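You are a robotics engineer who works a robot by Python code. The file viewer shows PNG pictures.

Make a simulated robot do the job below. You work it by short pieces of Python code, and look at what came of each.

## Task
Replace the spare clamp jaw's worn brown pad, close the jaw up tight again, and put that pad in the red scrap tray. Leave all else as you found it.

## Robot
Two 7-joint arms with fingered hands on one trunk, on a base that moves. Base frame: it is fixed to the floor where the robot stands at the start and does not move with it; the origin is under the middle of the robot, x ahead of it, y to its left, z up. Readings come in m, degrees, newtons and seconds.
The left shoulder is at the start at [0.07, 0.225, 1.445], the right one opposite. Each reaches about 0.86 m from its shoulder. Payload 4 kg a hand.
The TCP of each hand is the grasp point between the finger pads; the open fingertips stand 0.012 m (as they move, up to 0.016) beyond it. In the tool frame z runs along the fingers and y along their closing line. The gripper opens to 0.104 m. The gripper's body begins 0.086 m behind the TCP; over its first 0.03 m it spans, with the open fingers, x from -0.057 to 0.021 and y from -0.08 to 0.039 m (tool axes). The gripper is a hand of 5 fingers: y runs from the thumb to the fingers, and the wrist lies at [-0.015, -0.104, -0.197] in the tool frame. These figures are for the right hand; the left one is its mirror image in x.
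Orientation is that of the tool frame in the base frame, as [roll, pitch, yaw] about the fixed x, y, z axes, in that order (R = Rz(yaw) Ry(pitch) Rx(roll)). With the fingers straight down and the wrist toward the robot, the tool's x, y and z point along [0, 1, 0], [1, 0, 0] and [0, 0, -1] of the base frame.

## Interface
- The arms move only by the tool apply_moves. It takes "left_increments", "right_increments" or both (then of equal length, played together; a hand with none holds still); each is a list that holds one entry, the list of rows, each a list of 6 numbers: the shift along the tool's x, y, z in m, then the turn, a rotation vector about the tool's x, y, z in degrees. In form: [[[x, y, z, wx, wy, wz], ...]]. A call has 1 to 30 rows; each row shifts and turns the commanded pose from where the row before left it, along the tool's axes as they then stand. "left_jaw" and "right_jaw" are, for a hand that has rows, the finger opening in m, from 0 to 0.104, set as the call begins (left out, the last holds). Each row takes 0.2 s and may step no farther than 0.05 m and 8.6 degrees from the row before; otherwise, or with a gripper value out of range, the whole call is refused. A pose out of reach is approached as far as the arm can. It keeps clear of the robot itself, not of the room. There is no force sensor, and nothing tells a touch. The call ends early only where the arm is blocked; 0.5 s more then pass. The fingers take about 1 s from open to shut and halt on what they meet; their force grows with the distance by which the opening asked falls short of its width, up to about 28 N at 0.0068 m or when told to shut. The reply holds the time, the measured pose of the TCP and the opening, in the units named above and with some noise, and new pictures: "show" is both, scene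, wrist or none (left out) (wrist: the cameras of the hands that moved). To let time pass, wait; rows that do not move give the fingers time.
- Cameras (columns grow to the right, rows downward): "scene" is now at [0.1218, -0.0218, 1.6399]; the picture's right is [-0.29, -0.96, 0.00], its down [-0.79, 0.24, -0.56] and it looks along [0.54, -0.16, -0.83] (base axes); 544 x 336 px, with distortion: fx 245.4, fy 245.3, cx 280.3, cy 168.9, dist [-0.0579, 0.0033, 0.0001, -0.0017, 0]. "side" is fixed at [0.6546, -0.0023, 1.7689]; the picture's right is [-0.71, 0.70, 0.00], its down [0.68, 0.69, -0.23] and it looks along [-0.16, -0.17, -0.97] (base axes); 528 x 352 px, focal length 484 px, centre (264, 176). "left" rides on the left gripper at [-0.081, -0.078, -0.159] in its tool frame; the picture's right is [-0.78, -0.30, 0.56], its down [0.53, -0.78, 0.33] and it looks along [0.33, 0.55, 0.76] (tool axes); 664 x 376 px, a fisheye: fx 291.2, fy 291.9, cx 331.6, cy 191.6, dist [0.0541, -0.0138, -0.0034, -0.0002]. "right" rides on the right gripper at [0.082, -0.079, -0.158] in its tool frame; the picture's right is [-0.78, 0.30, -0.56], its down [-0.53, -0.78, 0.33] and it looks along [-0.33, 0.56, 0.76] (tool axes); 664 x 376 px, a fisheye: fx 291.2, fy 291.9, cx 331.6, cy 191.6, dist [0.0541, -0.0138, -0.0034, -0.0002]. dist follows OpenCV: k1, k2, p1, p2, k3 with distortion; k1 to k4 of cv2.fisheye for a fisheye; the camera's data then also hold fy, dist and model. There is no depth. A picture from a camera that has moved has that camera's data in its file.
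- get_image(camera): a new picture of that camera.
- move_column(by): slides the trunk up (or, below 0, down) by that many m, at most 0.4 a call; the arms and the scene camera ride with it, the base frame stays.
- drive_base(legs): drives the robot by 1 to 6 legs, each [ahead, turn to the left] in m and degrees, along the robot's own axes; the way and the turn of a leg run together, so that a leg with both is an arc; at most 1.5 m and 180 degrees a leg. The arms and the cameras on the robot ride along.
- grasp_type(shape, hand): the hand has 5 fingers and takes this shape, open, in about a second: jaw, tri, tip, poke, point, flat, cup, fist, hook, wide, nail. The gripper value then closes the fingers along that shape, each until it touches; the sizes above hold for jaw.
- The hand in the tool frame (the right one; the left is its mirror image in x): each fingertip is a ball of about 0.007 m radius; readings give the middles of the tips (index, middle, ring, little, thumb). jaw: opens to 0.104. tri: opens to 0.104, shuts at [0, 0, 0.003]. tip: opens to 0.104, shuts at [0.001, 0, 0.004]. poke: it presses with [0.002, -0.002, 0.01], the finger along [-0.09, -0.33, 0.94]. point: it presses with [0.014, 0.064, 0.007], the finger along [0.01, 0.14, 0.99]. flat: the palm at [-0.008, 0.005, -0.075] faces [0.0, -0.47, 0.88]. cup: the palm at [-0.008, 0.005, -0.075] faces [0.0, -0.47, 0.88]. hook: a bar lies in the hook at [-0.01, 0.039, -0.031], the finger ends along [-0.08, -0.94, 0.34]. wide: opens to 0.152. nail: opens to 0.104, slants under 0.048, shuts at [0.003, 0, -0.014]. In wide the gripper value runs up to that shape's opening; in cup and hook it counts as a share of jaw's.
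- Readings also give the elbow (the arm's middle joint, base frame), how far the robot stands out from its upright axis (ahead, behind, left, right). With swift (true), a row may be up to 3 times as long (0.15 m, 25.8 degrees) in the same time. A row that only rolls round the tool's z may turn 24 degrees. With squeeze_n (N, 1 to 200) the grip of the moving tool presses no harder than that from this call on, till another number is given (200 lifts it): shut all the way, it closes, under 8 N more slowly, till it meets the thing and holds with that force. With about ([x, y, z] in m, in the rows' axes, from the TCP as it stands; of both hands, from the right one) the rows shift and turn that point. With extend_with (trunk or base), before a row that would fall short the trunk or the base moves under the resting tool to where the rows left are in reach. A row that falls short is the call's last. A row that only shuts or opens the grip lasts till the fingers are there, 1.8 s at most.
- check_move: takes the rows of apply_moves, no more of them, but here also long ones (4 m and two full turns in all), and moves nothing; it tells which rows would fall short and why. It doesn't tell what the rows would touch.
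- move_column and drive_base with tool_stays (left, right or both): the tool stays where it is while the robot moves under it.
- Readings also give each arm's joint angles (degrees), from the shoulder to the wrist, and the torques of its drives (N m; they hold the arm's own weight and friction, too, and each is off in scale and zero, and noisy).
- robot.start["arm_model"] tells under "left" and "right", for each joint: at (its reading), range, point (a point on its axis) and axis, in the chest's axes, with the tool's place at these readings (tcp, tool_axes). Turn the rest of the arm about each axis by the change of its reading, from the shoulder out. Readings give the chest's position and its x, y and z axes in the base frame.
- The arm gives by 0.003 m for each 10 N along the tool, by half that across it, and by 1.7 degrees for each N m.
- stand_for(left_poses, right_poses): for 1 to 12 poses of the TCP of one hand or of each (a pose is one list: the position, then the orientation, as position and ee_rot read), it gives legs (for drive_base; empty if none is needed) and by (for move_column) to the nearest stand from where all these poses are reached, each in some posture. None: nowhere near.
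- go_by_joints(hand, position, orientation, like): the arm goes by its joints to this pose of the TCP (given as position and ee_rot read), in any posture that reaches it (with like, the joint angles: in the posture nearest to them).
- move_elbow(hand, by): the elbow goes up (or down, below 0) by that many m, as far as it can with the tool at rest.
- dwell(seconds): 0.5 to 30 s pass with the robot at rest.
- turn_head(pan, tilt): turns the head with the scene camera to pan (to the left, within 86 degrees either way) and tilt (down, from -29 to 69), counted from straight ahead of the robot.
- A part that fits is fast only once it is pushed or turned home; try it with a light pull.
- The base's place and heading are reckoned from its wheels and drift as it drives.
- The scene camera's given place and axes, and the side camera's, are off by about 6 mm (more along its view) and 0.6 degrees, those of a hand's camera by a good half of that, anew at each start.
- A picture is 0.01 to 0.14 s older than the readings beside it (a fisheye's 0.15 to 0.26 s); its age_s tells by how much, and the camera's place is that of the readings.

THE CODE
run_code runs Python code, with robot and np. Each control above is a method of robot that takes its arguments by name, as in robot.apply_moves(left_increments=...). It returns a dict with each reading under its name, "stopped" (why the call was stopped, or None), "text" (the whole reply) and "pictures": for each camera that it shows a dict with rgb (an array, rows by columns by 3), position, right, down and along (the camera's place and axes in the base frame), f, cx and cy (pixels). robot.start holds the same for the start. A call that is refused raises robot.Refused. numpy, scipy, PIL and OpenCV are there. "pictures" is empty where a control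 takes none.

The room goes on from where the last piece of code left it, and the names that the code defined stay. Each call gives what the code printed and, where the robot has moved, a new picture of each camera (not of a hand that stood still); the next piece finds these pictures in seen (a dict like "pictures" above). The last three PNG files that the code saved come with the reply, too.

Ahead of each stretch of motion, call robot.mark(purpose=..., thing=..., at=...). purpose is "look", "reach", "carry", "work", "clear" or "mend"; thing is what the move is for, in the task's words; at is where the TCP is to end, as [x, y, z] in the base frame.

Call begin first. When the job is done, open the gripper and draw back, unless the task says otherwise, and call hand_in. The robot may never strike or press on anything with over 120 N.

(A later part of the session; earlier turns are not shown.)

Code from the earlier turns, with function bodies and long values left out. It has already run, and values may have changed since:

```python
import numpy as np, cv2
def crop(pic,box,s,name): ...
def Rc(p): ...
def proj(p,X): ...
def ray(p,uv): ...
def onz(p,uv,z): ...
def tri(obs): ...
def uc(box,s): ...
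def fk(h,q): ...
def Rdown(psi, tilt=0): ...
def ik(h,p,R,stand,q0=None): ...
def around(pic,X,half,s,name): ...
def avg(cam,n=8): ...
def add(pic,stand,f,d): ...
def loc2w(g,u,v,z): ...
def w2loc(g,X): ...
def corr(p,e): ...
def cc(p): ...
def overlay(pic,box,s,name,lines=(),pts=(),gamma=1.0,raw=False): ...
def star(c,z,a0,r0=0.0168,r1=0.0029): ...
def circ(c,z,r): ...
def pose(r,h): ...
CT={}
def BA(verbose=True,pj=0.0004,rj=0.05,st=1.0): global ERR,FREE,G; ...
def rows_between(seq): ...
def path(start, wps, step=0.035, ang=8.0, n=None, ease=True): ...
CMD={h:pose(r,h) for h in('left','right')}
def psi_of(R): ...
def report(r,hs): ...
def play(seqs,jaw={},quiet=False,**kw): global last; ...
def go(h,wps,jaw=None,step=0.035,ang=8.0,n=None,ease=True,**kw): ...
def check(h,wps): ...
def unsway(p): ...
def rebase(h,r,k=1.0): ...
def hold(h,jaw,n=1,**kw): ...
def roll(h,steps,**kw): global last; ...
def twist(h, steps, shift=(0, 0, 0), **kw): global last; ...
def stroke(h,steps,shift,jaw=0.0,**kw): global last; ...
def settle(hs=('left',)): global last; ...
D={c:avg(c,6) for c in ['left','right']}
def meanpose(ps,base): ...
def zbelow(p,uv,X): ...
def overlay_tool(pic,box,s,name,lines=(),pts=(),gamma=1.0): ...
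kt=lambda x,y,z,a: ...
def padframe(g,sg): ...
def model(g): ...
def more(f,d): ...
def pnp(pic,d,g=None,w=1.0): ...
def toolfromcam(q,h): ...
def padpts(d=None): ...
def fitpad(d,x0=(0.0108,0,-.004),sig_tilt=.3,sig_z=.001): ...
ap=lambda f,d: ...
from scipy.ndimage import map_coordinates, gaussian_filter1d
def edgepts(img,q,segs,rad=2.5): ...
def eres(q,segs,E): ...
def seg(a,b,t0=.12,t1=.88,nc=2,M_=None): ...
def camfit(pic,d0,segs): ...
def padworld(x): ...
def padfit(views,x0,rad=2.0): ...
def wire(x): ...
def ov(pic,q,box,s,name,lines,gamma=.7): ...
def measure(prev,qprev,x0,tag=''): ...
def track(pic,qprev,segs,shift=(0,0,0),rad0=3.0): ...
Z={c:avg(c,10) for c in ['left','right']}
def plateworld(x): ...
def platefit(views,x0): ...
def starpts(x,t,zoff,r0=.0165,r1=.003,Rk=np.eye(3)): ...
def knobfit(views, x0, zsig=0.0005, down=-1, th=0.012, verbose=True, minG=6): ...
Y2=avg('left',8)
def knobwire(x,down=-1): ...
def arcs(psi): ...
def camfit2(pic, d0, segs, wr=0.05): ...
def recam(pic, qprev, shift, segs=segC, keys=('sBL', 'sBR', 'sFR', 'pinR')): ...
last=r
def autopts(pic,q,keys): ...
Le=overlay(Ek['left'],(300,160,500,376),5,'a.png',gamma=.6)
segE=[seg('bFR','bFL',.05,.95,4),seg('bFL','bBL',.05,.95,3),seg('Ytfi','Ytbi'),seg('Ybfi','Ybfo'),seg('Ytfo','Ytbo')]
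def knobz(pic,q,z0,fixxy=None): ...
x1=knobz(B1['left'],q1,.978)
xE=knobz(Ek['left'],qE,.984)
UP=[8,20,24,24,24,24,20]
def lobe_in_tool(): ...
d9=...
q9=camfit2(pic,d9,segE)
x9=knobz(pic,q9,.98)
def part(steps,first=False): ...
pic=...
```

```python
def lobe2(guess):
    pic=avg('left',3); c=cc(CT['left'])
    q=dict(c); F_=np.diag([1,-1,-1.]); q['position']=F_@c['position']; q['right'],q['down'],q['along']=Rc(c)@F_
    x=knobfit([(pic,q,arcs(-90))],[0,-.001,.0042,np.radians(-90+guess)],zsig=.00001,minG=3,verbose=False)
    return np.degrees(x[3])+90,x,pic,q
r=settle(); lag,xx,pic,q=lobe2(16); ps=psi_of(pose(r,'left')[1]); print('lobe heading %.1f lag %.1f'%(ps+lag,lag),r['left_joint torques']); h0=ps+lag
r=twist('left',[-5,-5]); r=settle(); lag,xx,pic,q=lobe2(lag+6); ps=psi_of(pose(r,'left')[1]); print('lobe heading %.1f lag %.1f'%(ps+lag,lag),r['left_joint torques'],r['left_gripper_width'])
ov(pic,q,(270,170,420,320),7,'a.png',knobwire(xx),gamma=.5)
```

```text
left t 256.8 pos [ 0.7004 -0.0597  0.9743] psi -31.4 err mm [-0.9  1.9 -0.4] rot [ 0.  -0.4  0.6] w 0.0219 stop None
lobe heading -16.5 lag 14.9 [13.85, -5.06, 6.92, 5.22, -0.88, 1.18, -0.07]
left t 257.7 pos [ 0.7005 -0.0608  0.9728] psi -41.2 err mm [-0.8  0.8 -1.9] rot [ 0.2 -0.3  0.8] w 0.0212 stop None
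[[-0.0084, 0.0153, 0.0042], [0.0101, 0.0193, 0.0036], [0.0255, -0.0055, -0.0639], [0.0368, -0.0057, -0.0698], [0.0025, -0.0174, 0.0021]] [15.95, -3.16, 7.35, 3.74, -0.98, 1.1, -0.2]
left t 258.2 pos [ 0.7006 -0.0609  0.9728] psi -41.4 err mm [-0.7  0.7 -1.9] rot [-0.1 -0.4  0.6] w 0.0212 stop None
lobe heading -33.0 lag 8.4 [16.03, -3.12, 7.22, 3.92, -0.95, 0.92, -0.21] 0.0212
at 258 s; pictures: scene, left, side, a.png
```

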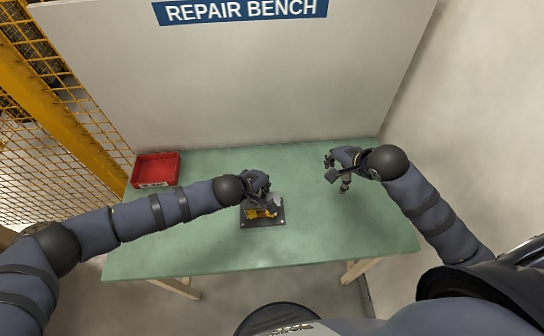

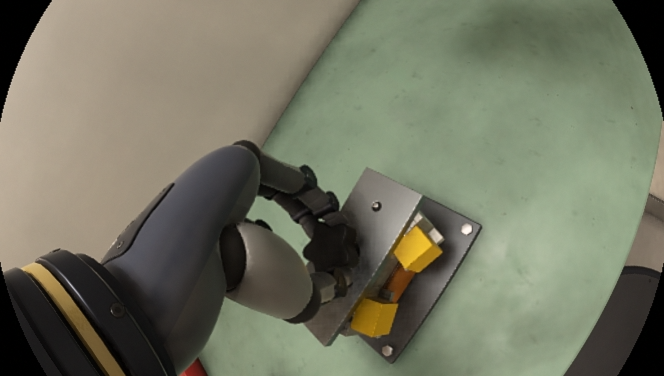

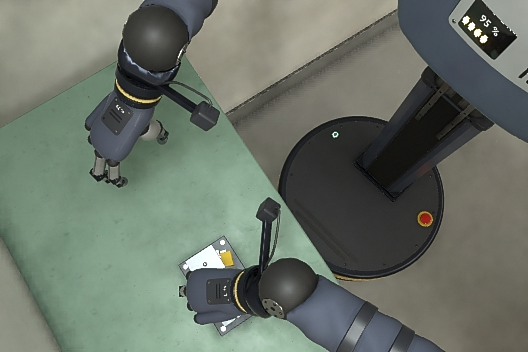

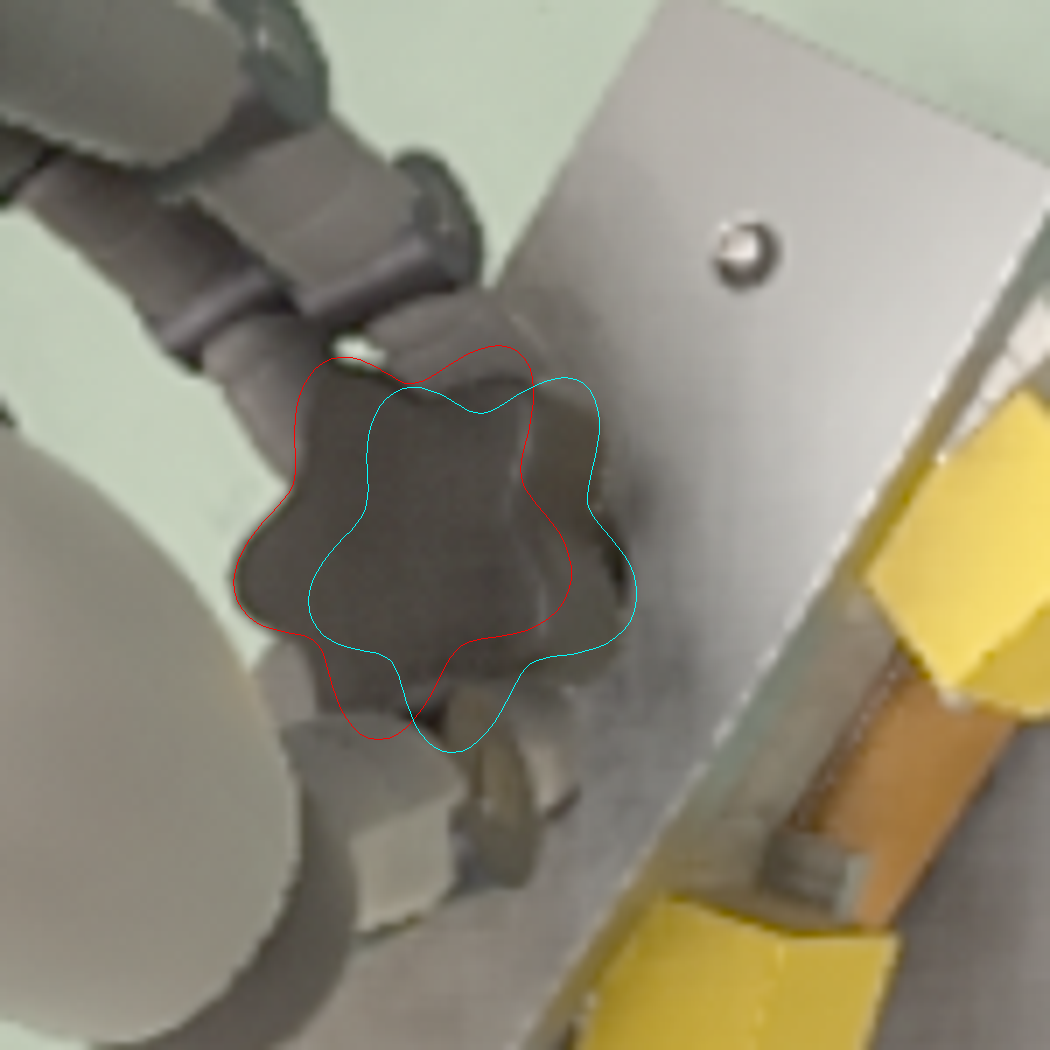

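```python
def lobe3(pic=None):
    pic=pic or avg('left',3); c=cc(CT['left'])
    q=dict(c); F_=np.diag([1,-1,-1.]); q['position']=F_@c['position']; q['right'],q['down'],q['along']=Rc(c)@F_
    img=cv2.GaussianBlur(np.sqrt(pic['f32']).astype(np.float32),(0,0),.7); gx=np.stack([cv2.Sobel(img[...,k],cv2.CV_32F,1,0) for k in range(3)]);gy=np.stack([cv2.Sobel(img[...,k],cv2.CV_32F,0,1) for k in range(3)])
    gx=gx.mean(0);gy=gy.mean(0); best=[]
    t0=np.radians(np.r_[np.arange(-60,55,3.),np.arange(-140,-70,3.)]); t1=np.radians(np.arange(-225,-145,3.))
    for a in np.arange(-20,52,2.):
        for dx in np.arange(-.003,.0031,.0005):
            for dy in np.arange(-.005,.0041,.0005):
                x=np.array([dx,dy,.0042,np.radians(-90+a)]); s=0
                for t,z in((t0,0),(t1,-.012)):
                    u=proj(q,starpts(x,t,z,.0162,.003)); u2=proj(q,starpts(x,t+.01,z,.0162,.003)); tg=u2-u; tg/=np.linalg.norm(tg,axis=1)[:,None]
                    g=map_coordinates(gx,[u[:,1],u[:,0]],order=1)*-tg[:,1]+map_coordinates(gy,[u[:,1],u[:,0]],order=1)*tg[:,0]
                    s+=np.clip(g,-1,5).sum()
                best.append((s,a,dx,dy))
    s,a,dx,dy=max(best); x=np.array([dx,dy,.0042,np.radians(-90+a)]); return a,x,pic,q
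lag,xx,pic,q=lobe3(pic); print(lag,xx.round(4)); ov(pic,q,(270,170,420,320),7,'b.png',knobwire(xx),gamma=.5)
r=twist('left',[-5,-5]); r=settle(); lag,xx,pic,q=lobe3(); ps=psi_of(pose(r,'left')[1]); print('lobe heading %.1f lag %.1f'%(ps+lag,lag),r['left_joint torques'],r['left_gripper_width'])
ov(pic,q,(270,170,420,320),7,'a.png',knobwire(xx),gamma=.5)
```

```text
2.0 [ 0.002  -0.002   0.0042 -1.5359]
left t 258.9 pos [ 0.701  -0.0603  0.9728] psi -51.4 err mm [-0.3  1.3 -1.9] rot [-0.1 -0.2  0.6] w 0.0212 stop None
[[-0.0084, 0.0153, 0.0042], [0.0085, 0.0195, 0.0031], [0.0255, -0.0055, -0.0639], [0.0368, -0.0057, -0.0698], [0.0009, -0.0182, 0.0019]] [16.41, -2.38, 7.21, 3.16, -0.9, 1.02, -0.29]
left t 259.4 pos [ 0.7003 -0.0597  0.9741] psi -51.4 err mm [-1.   1.9 -0.6] rot [-0.2 -0.3  0.6] w 0.0212 stop None
lobe heading -47.4 lag 4.0 [16.6, -2.83, 7.53, 3.29, -0.78, 1.04, -0.27] 0.0212
at 259 s; pictures: scene, left, side, b.png, a.png
```

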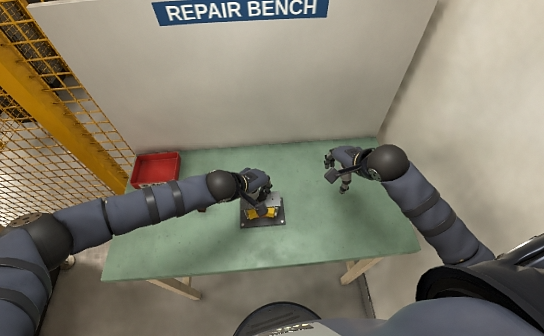

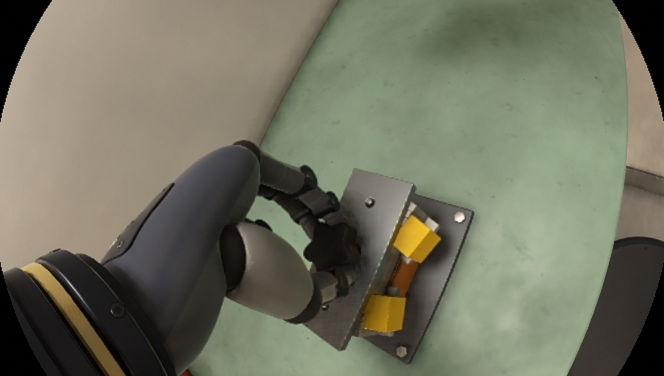

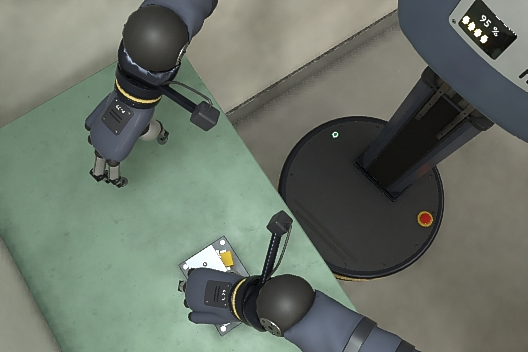

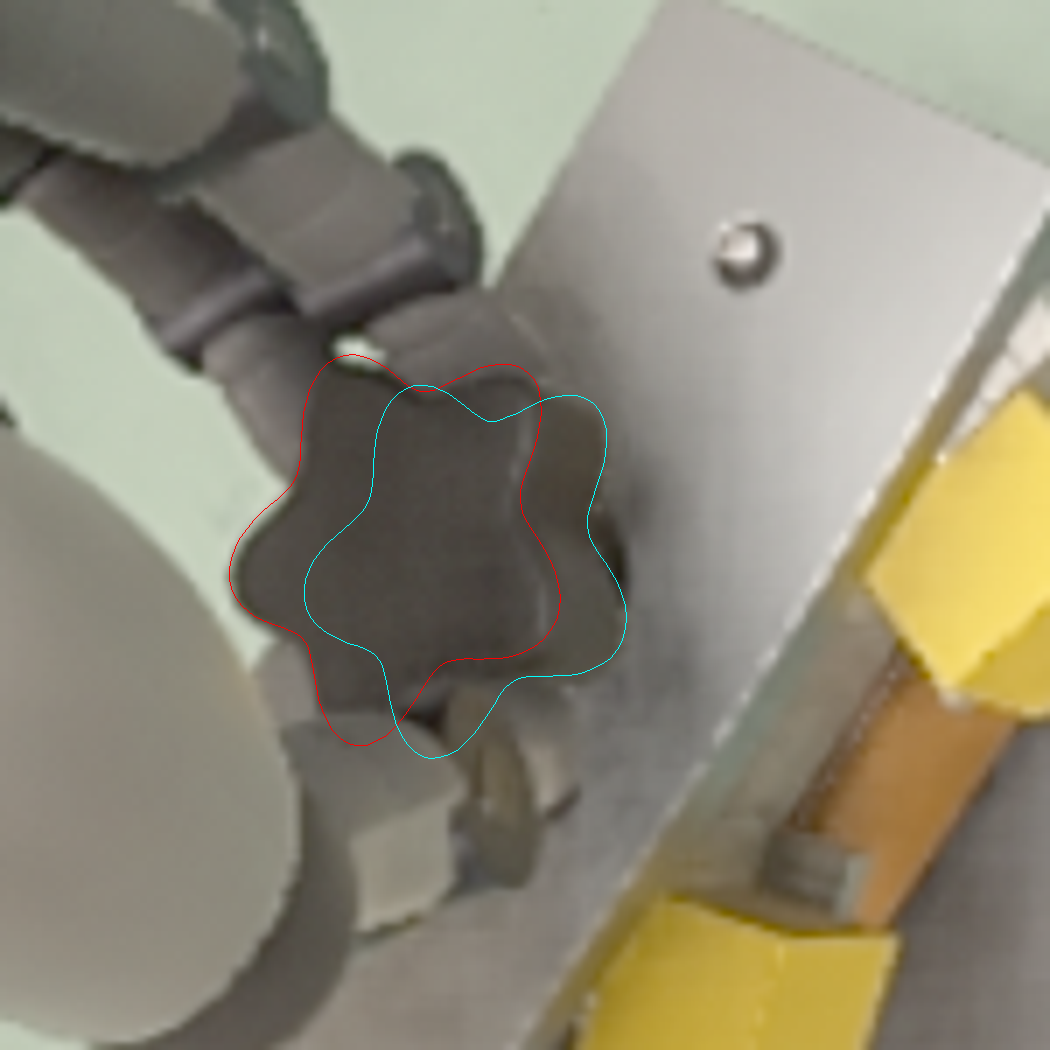

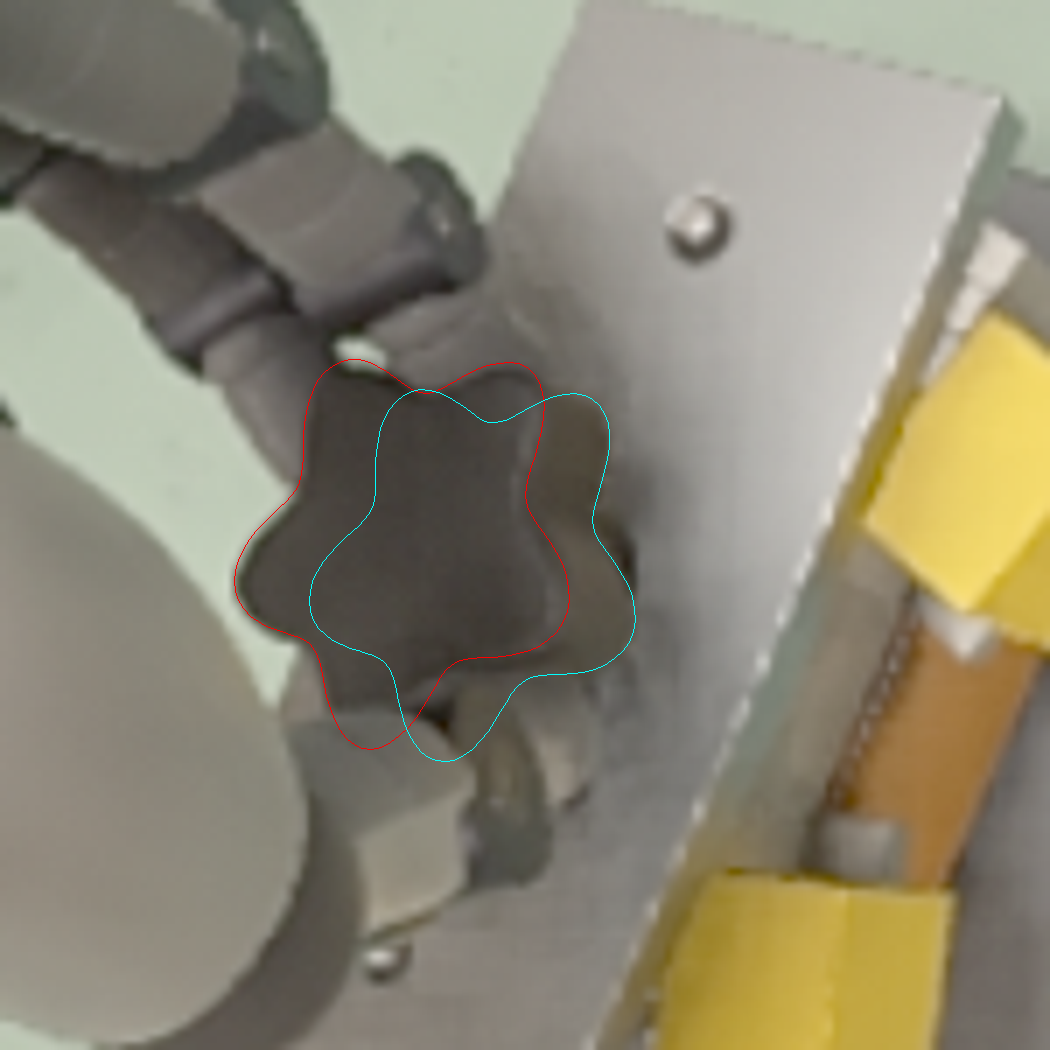

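```python
hs=[-47.4]
for i in range(3):
    r=twist('left',[-6,-6,0,0]); lag,xx,pic,q=lobe3(); ps=psi_of(pose(r,'left')[1]); hs.append(ps+lag)
    print('   >>> lobe heading %.1f lag %.1f'%(ps+lag,lag),r['left_gripper_width'])
    if r['stopped'] or hs[-1]>hs[-2]-4 or r['left_joint torques'][6]<-0.6: break
ov(pic,q,(270,170,420,320),7,'a.png',knobwire(xx),gamma=.5)
```

```text
left t 260.4 pos [ 0.7017 -0.0594  0.9744] psi -62.9 err mm [ 0.4  2.2 -0.3] rot [-0.2 -0.3  1.1] w 0.0192 stop None
[[-0.0118, 0.0151, 0.0032], [0.0088, 0.0193, 0.003], [0.0255, -0.0055, -0.0639], [0.0368, -0.0057, -0.0698], [-0.0026, -0.0177, 0.0018]] [14.55, -4.68, 7.29, 4.73, -0.26, 1.31, -0.2]
   >>> lobe heading -52.9 lag 10.0 0.0192
left t 261.3 pos [ 0.7044 -0.0596  0.973 ] psi -74.9 err mm [ 3.1  2.  -1.7] rot [-0.2 -0.6  1.1] w 0.0189 stop None
[[-0.0118, 0.0151, 0.0032], [0.0089, 0.0175, 0.003], [0.0255, -0.0055, -0.0639], [0.0368, -0.0057, -0.0698], [-0.0053, -0.0175, 0.0029]] [15.2, -4.71, 6.66, 3.44, 0.04, 1.1, -0.3]
   >>> lobe heading -60.9 lag 14.0 0.0189
left t 262.2 pos [ 0.7026 -0.0614  0.9748] psi -86.9 err mm [1.3 0.2 0.1] rot [-0.5 -0.4  1.1] w 0.0172 stop None
[[-0.0022, 0.0163, 0.0049], [0.0114, 0.0175, 0.0041], [0.0255, -0.0055, -0.0639], [0.0368, -0.0057, -0.0698], [-0.0061, -0.0184, 0.003]] [14.93, -4.74, 6.78, 2.88, 0.26, 0.49, -0.35]
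   >>> lobe heading -66.9 lag 20.0 0.0172
at 262 s; pictures: scene, left, side, a.png
```

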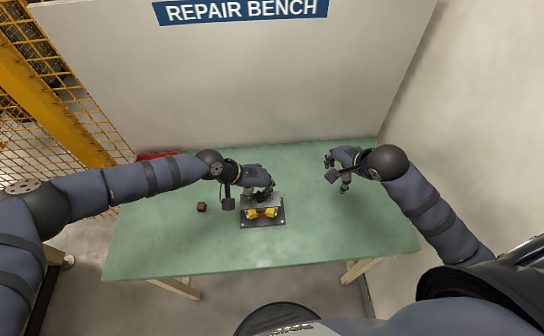

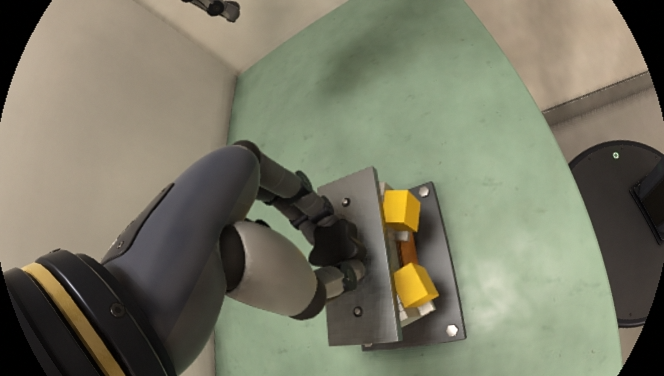

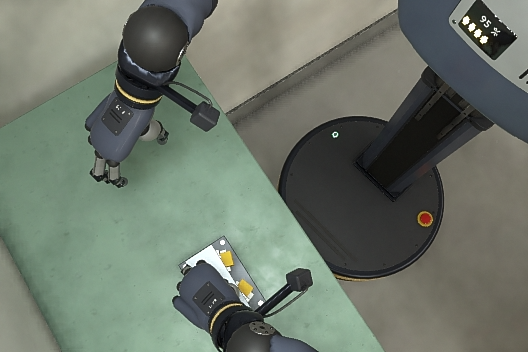

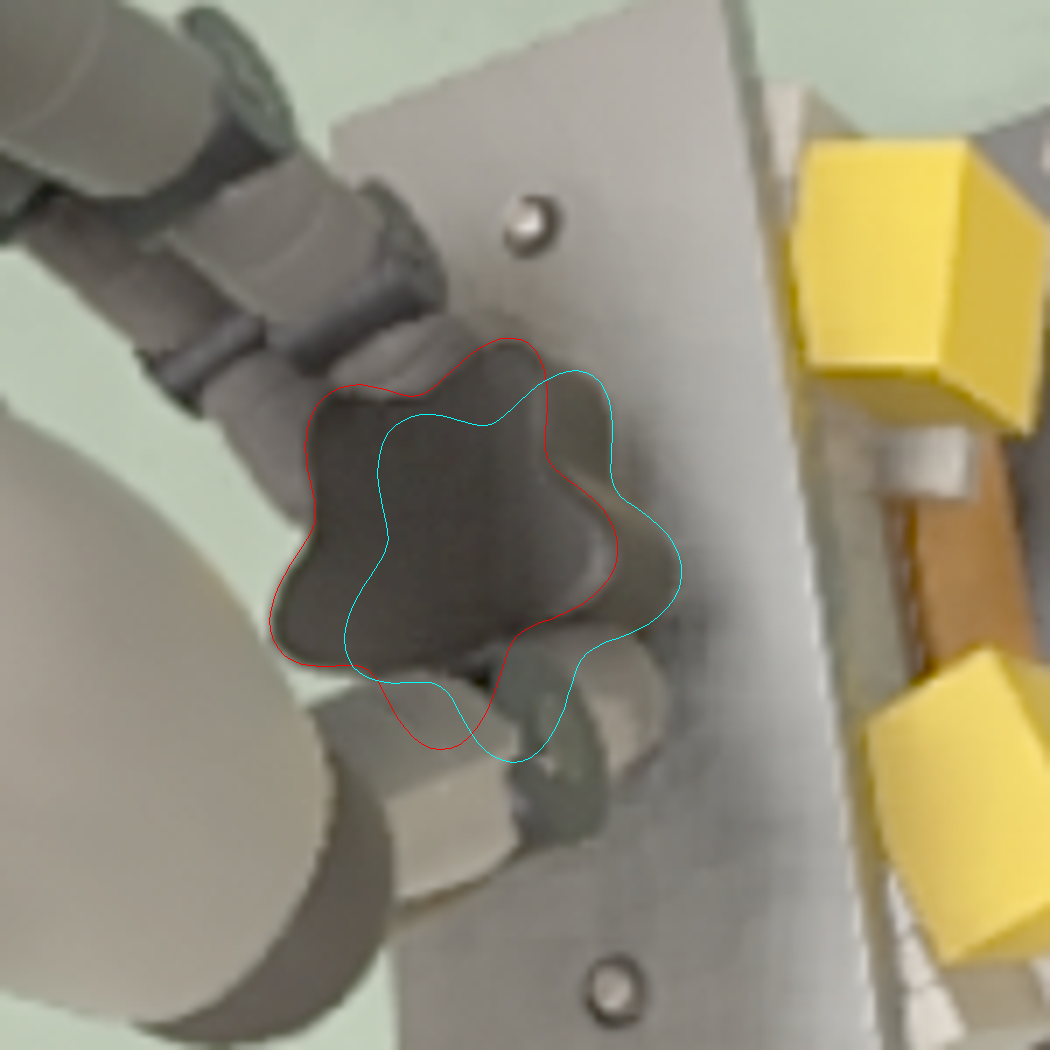

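```python
for i in range(2):
    r=twist('left',[-6,-6,0,0]); lag,xx,pic,q=lobe3(); ps=psi_of(pose(r,'left')[1]); hs.append(ps+lag)
    print('   >>> lobe heading %.1f lag %.1f'%(ps+lag,lag),r['left_gripper_width'])
    if r['stopped'] or hs[-1]>hs[-2]-2.5 or r['left_joint torques'][6]<-0.7: break
ov(pic,q,(270,170,420,320),7,'a.png',knobwire(xx),gamma=.5)
```

```text
left t 263.5 pos [ 0.6937 -0.0616  0.9745] psi -99.8 err mm [-7.6 -0.  -0.2] rot [-0.2  0.1  0.2] w 0.0145 stop None
[[-0.0071, 0.0156, 0.0057], [0.0071, 0.0176, 0.0043], [0.0255, -0.0055, -0.0639], [0.0368, -0.0057, -0.0698], [0.0001, -0.0168, 0.0037]] [20.46, -0.94, 8.63, -1.45, -0.76, 2.36, -0.61]
   >>> lobe heading -63.8 lag 36.0 0.0145
at 263 s; pictures: scene, left, side, a.png
```

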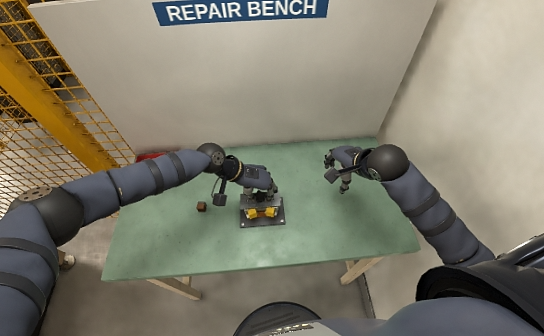

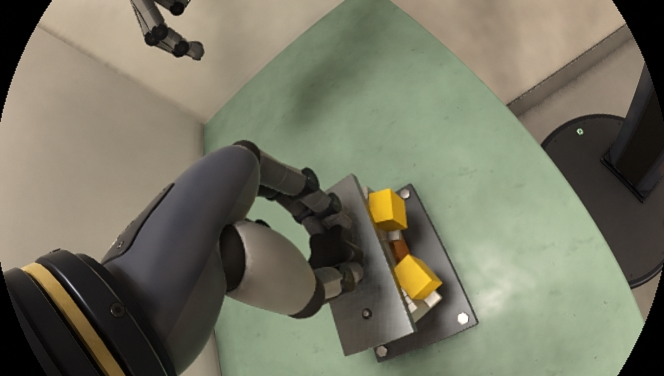

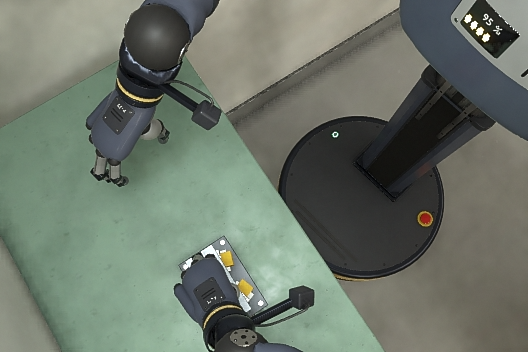

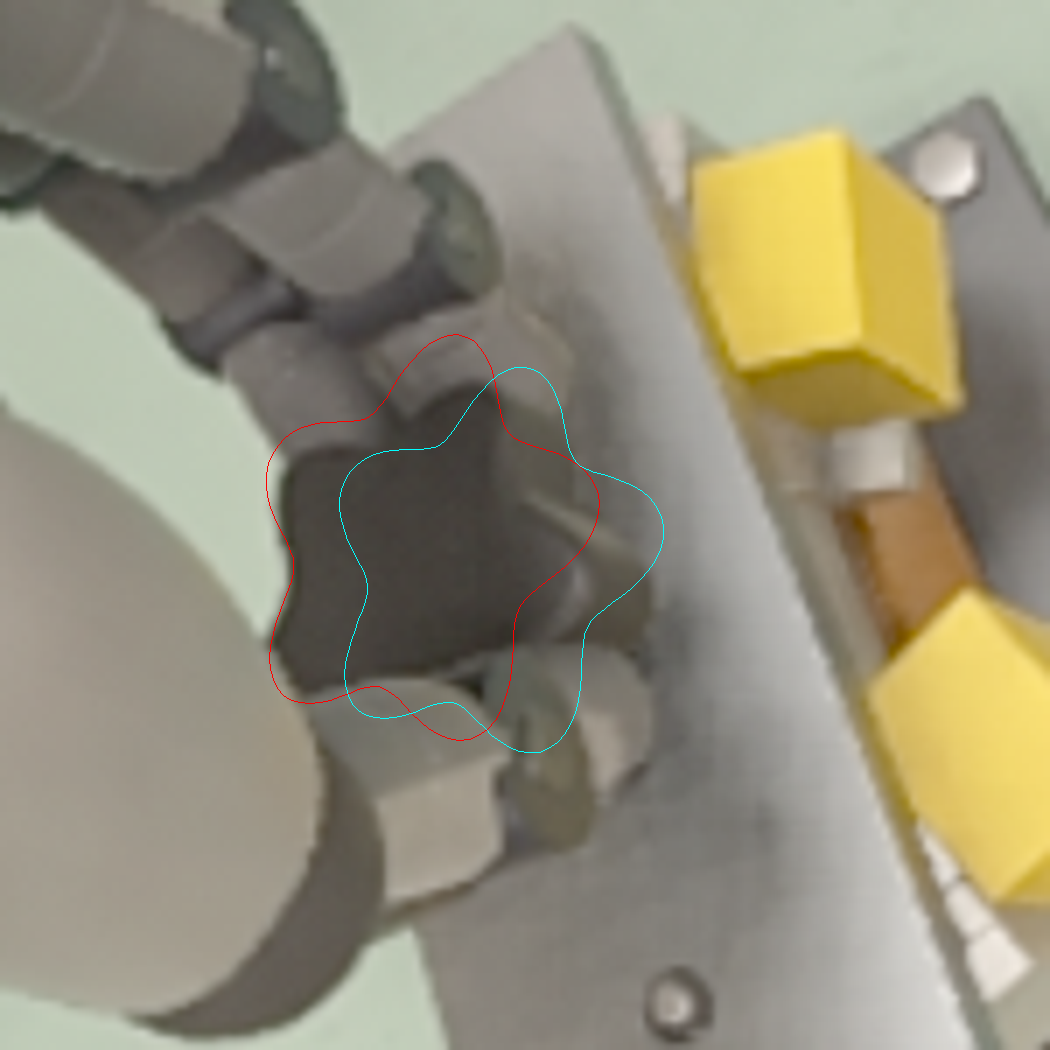

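```python
r=stroke('left',[8,10,8,0,0],(0,0,0),jaw=0.052)
def heading():
    lag,xx,pic,q=lobe3(); ps=psi_of(pose(last,'left')[1]); print('   >>> lobe heading %.1f lag %.1f'%(ps+lag,lag),xx.round(4)); return ps+lag,xx,pic,q
hd,xx,pic,q=heading()
ov(pic,q,(270,170,420,320),7,'a.png',knobwire(xx),gamma=.5)
picT=avg('left',6); Le=overlay(picT,(300,140,500,376),5,'b.png',gamma=.6)
```

```text
left t 265.8 pos [ 0.7016 -0.0607  0.9744] psi -74.2 err mm [ 0.3  0.9 -0.3] rot [-0.1 -0.3 -0.2] w 0.0525 stop None
[[-0.0099, 0.0332, 0.0039], [0.009, 0.0328, 0.004], [0.0002, -0.034, 0.0037]] [15.23, -1.35, 6.28, 1.01, -0.04, 0.49, -0.04] [0.5983, 0.2875, 1.3419]
   >>> lobe heading -72.2 lag 2.0 [ 1.5000e-03 -0.0000e+00  4.2000e-03 -1.5359e+00]
at 266 s; pictures: scene, left, side, a.png, b.png
```

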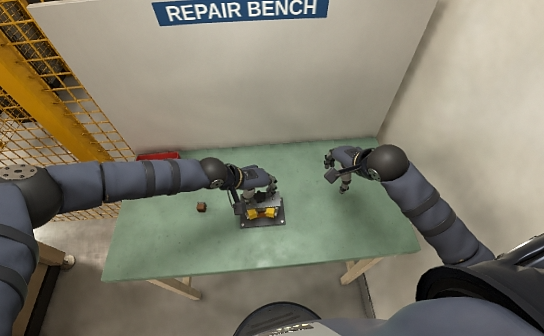

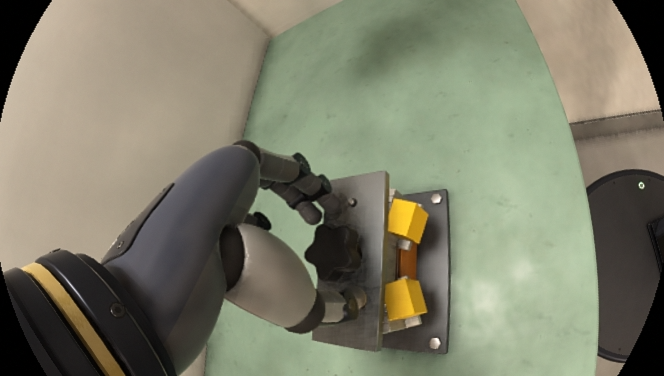

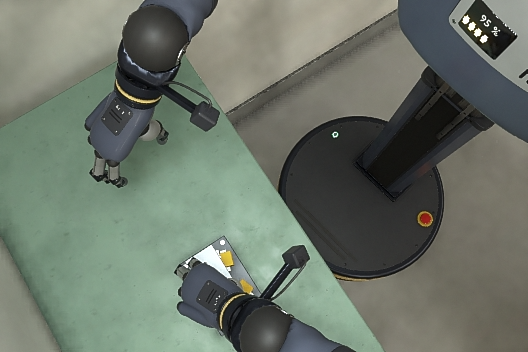

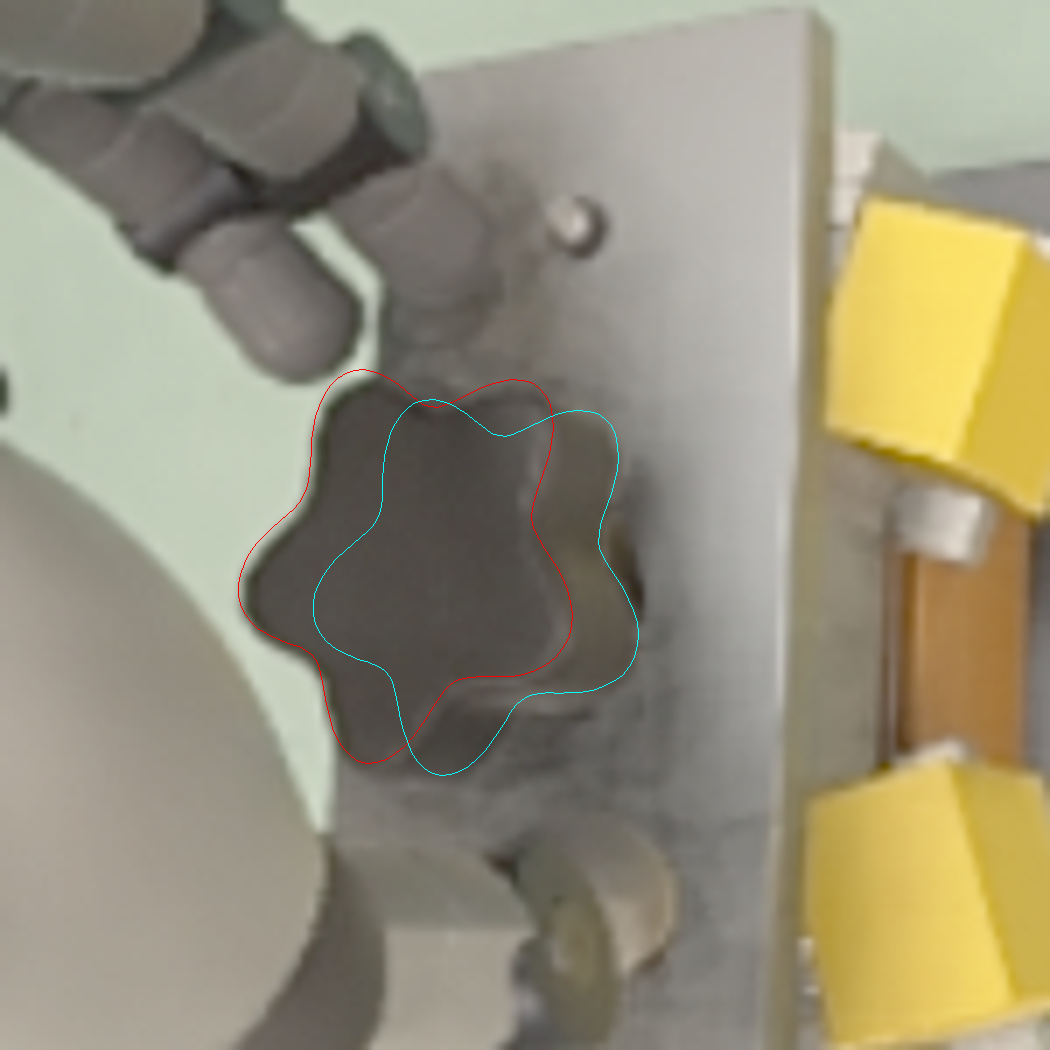

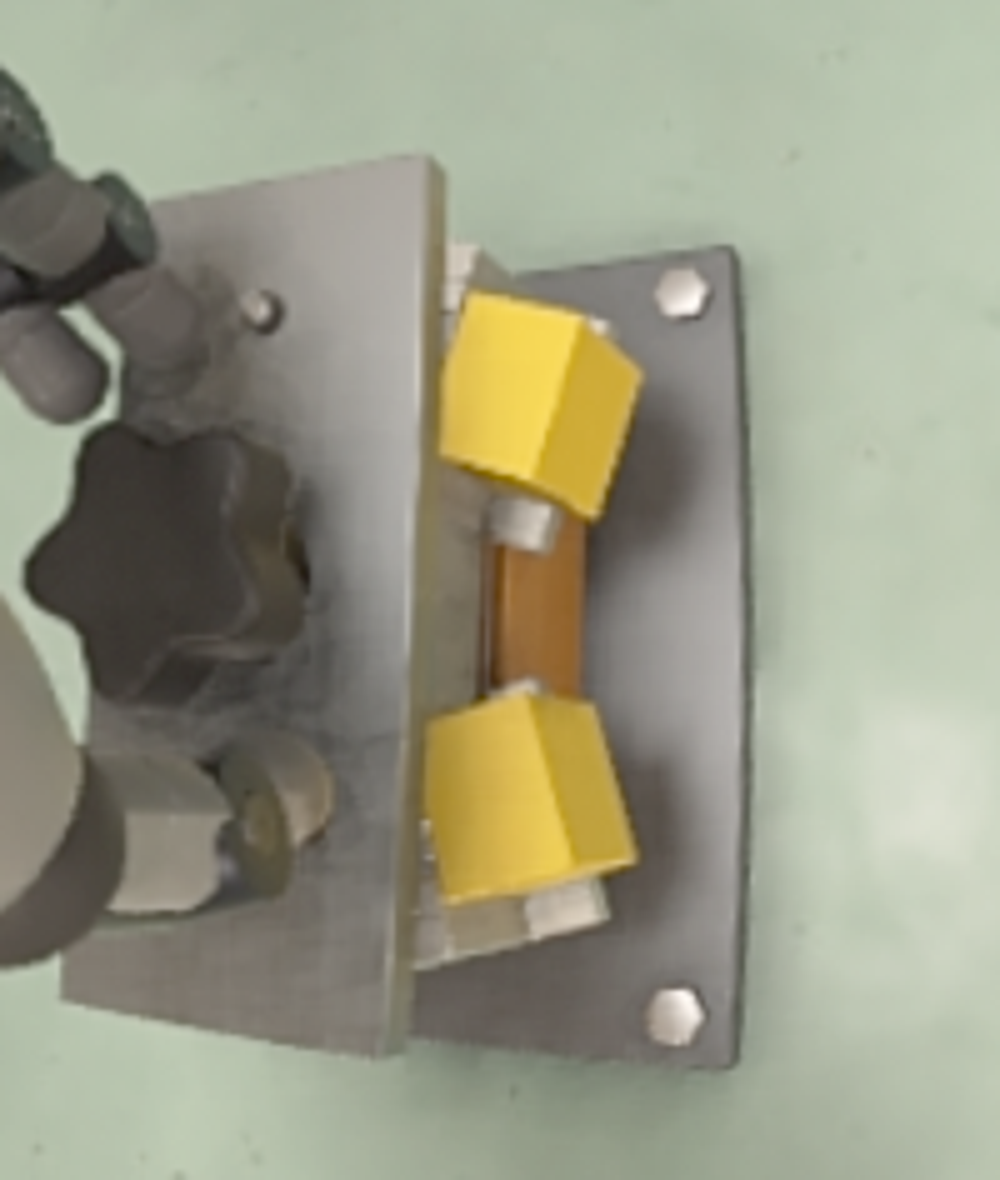

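```python
hs=[-73.0]
r=stroke('left',[-6,-6,0,0],(0,0,-0.0005)); hd,xx,pic,q=heading(); hs.append(hd)
for i in range(2):
    r=twist('left',[-5,-5,0,0]); hd,xx,pic,q=heading(); hs.append(hd)
    if r['stopped'] or xx[3]>np.radians(-90+19): break
print(np.round(hs,1))
ov(pic,q,(270,170,420,320),7,'a.png',knobwire(xx),gamma=.5)
```

```text
left t 268.1 pos [ 0.7037 -0.0603  0.9749] psi -85.5 err mm [2.4 1.3 0.7] rot [-0.1 -0.3  0.5] w 0.0194 stop None
[[-0.0106, 0.0162, 0.0038], [0.0095, 0.0174, 0.0026], [-0.0056, -0.0192, 0.0022]] [14.9, -3.65, 5.75, 3.36, 0.24, 0.4, -0.04] [0.5936, 0.2866, 1.3293]
   >>> lobe heading -69.5 lag 16.0 [-1.5000e-03 -5.0000e-04  4.2000e-03 -1.2915e+00]
left t 269.2 pos [ 0.7055 -0.062   0.9754] psi -94.9 err mm [ 4.2 -0.4  1.2] rot [-0.2 -0.5  1.1] w 0.0165 stop None
[[-0.0106, 0.0162, 0.0038], [0.0097, 0.0156, 0.0039], [0.0247, -0.004, -0.0648], [0.0372, -0.0052, -0.0715], [-0.0091, -0.0196, 0.0034]] [13.56, -4.48, 4.28, 4.41, 0.47, -0.72, -0.22]
   >>> lobe heading -74.9 lag 20.0 [-0.003  -0.      0.0042 -1.2217]
[-73.  -69.5 -74.9]
at 269 s; pictures: scene, left, side, a.png
```

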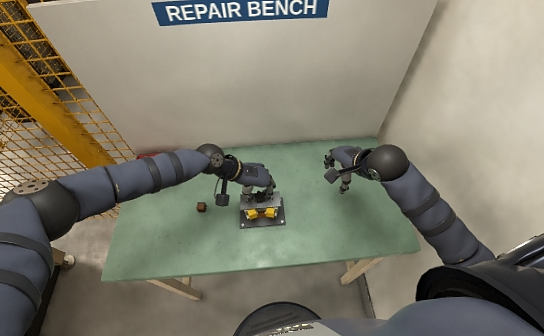

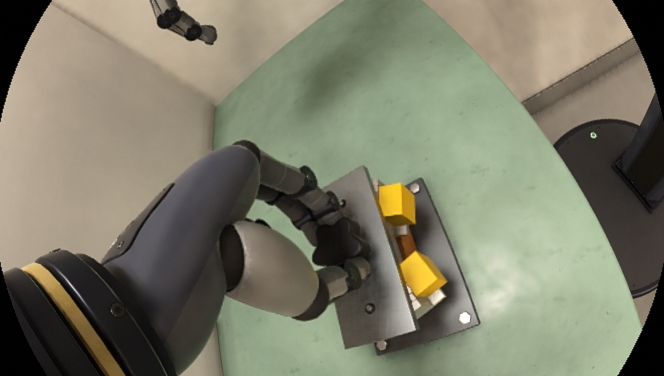

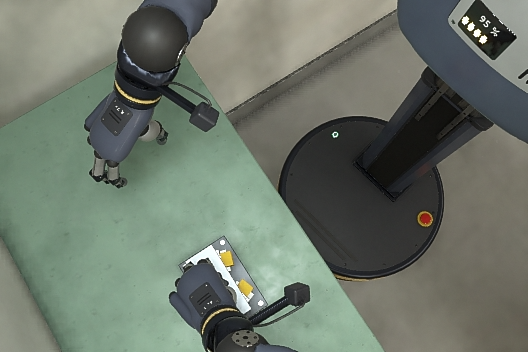

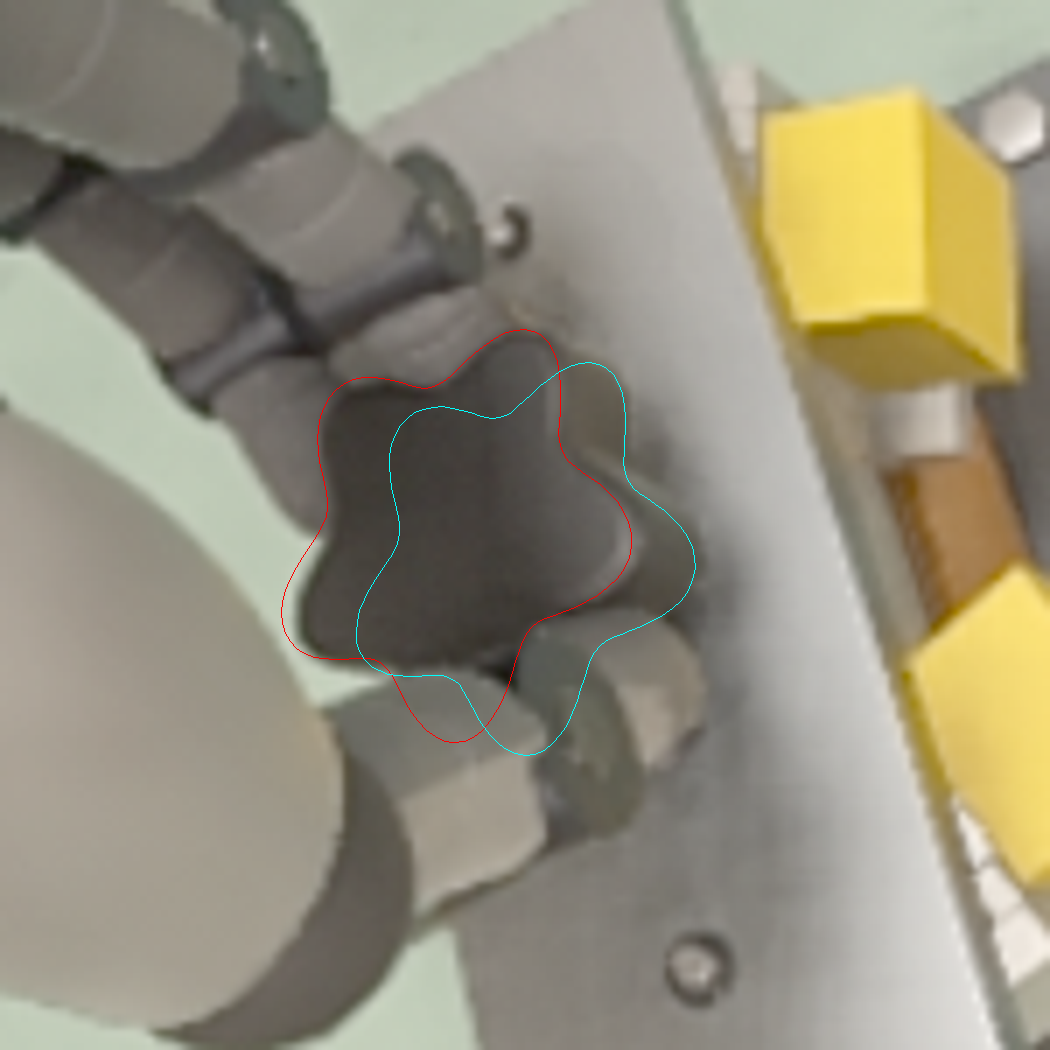

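```python
Ta=overlay(D['left'],(235,35,345,125),10,'a.png',gamma=.8)
Tb=overlay(Y2,(272,192,332,247),16,'b.png',gamma=.8)
Tc=overlay(Z['right'],(80,85,135,145),16,'c.png',gamma=.8)
```

```text
at 269 s; pictures: a.png, b.png, c.png
```

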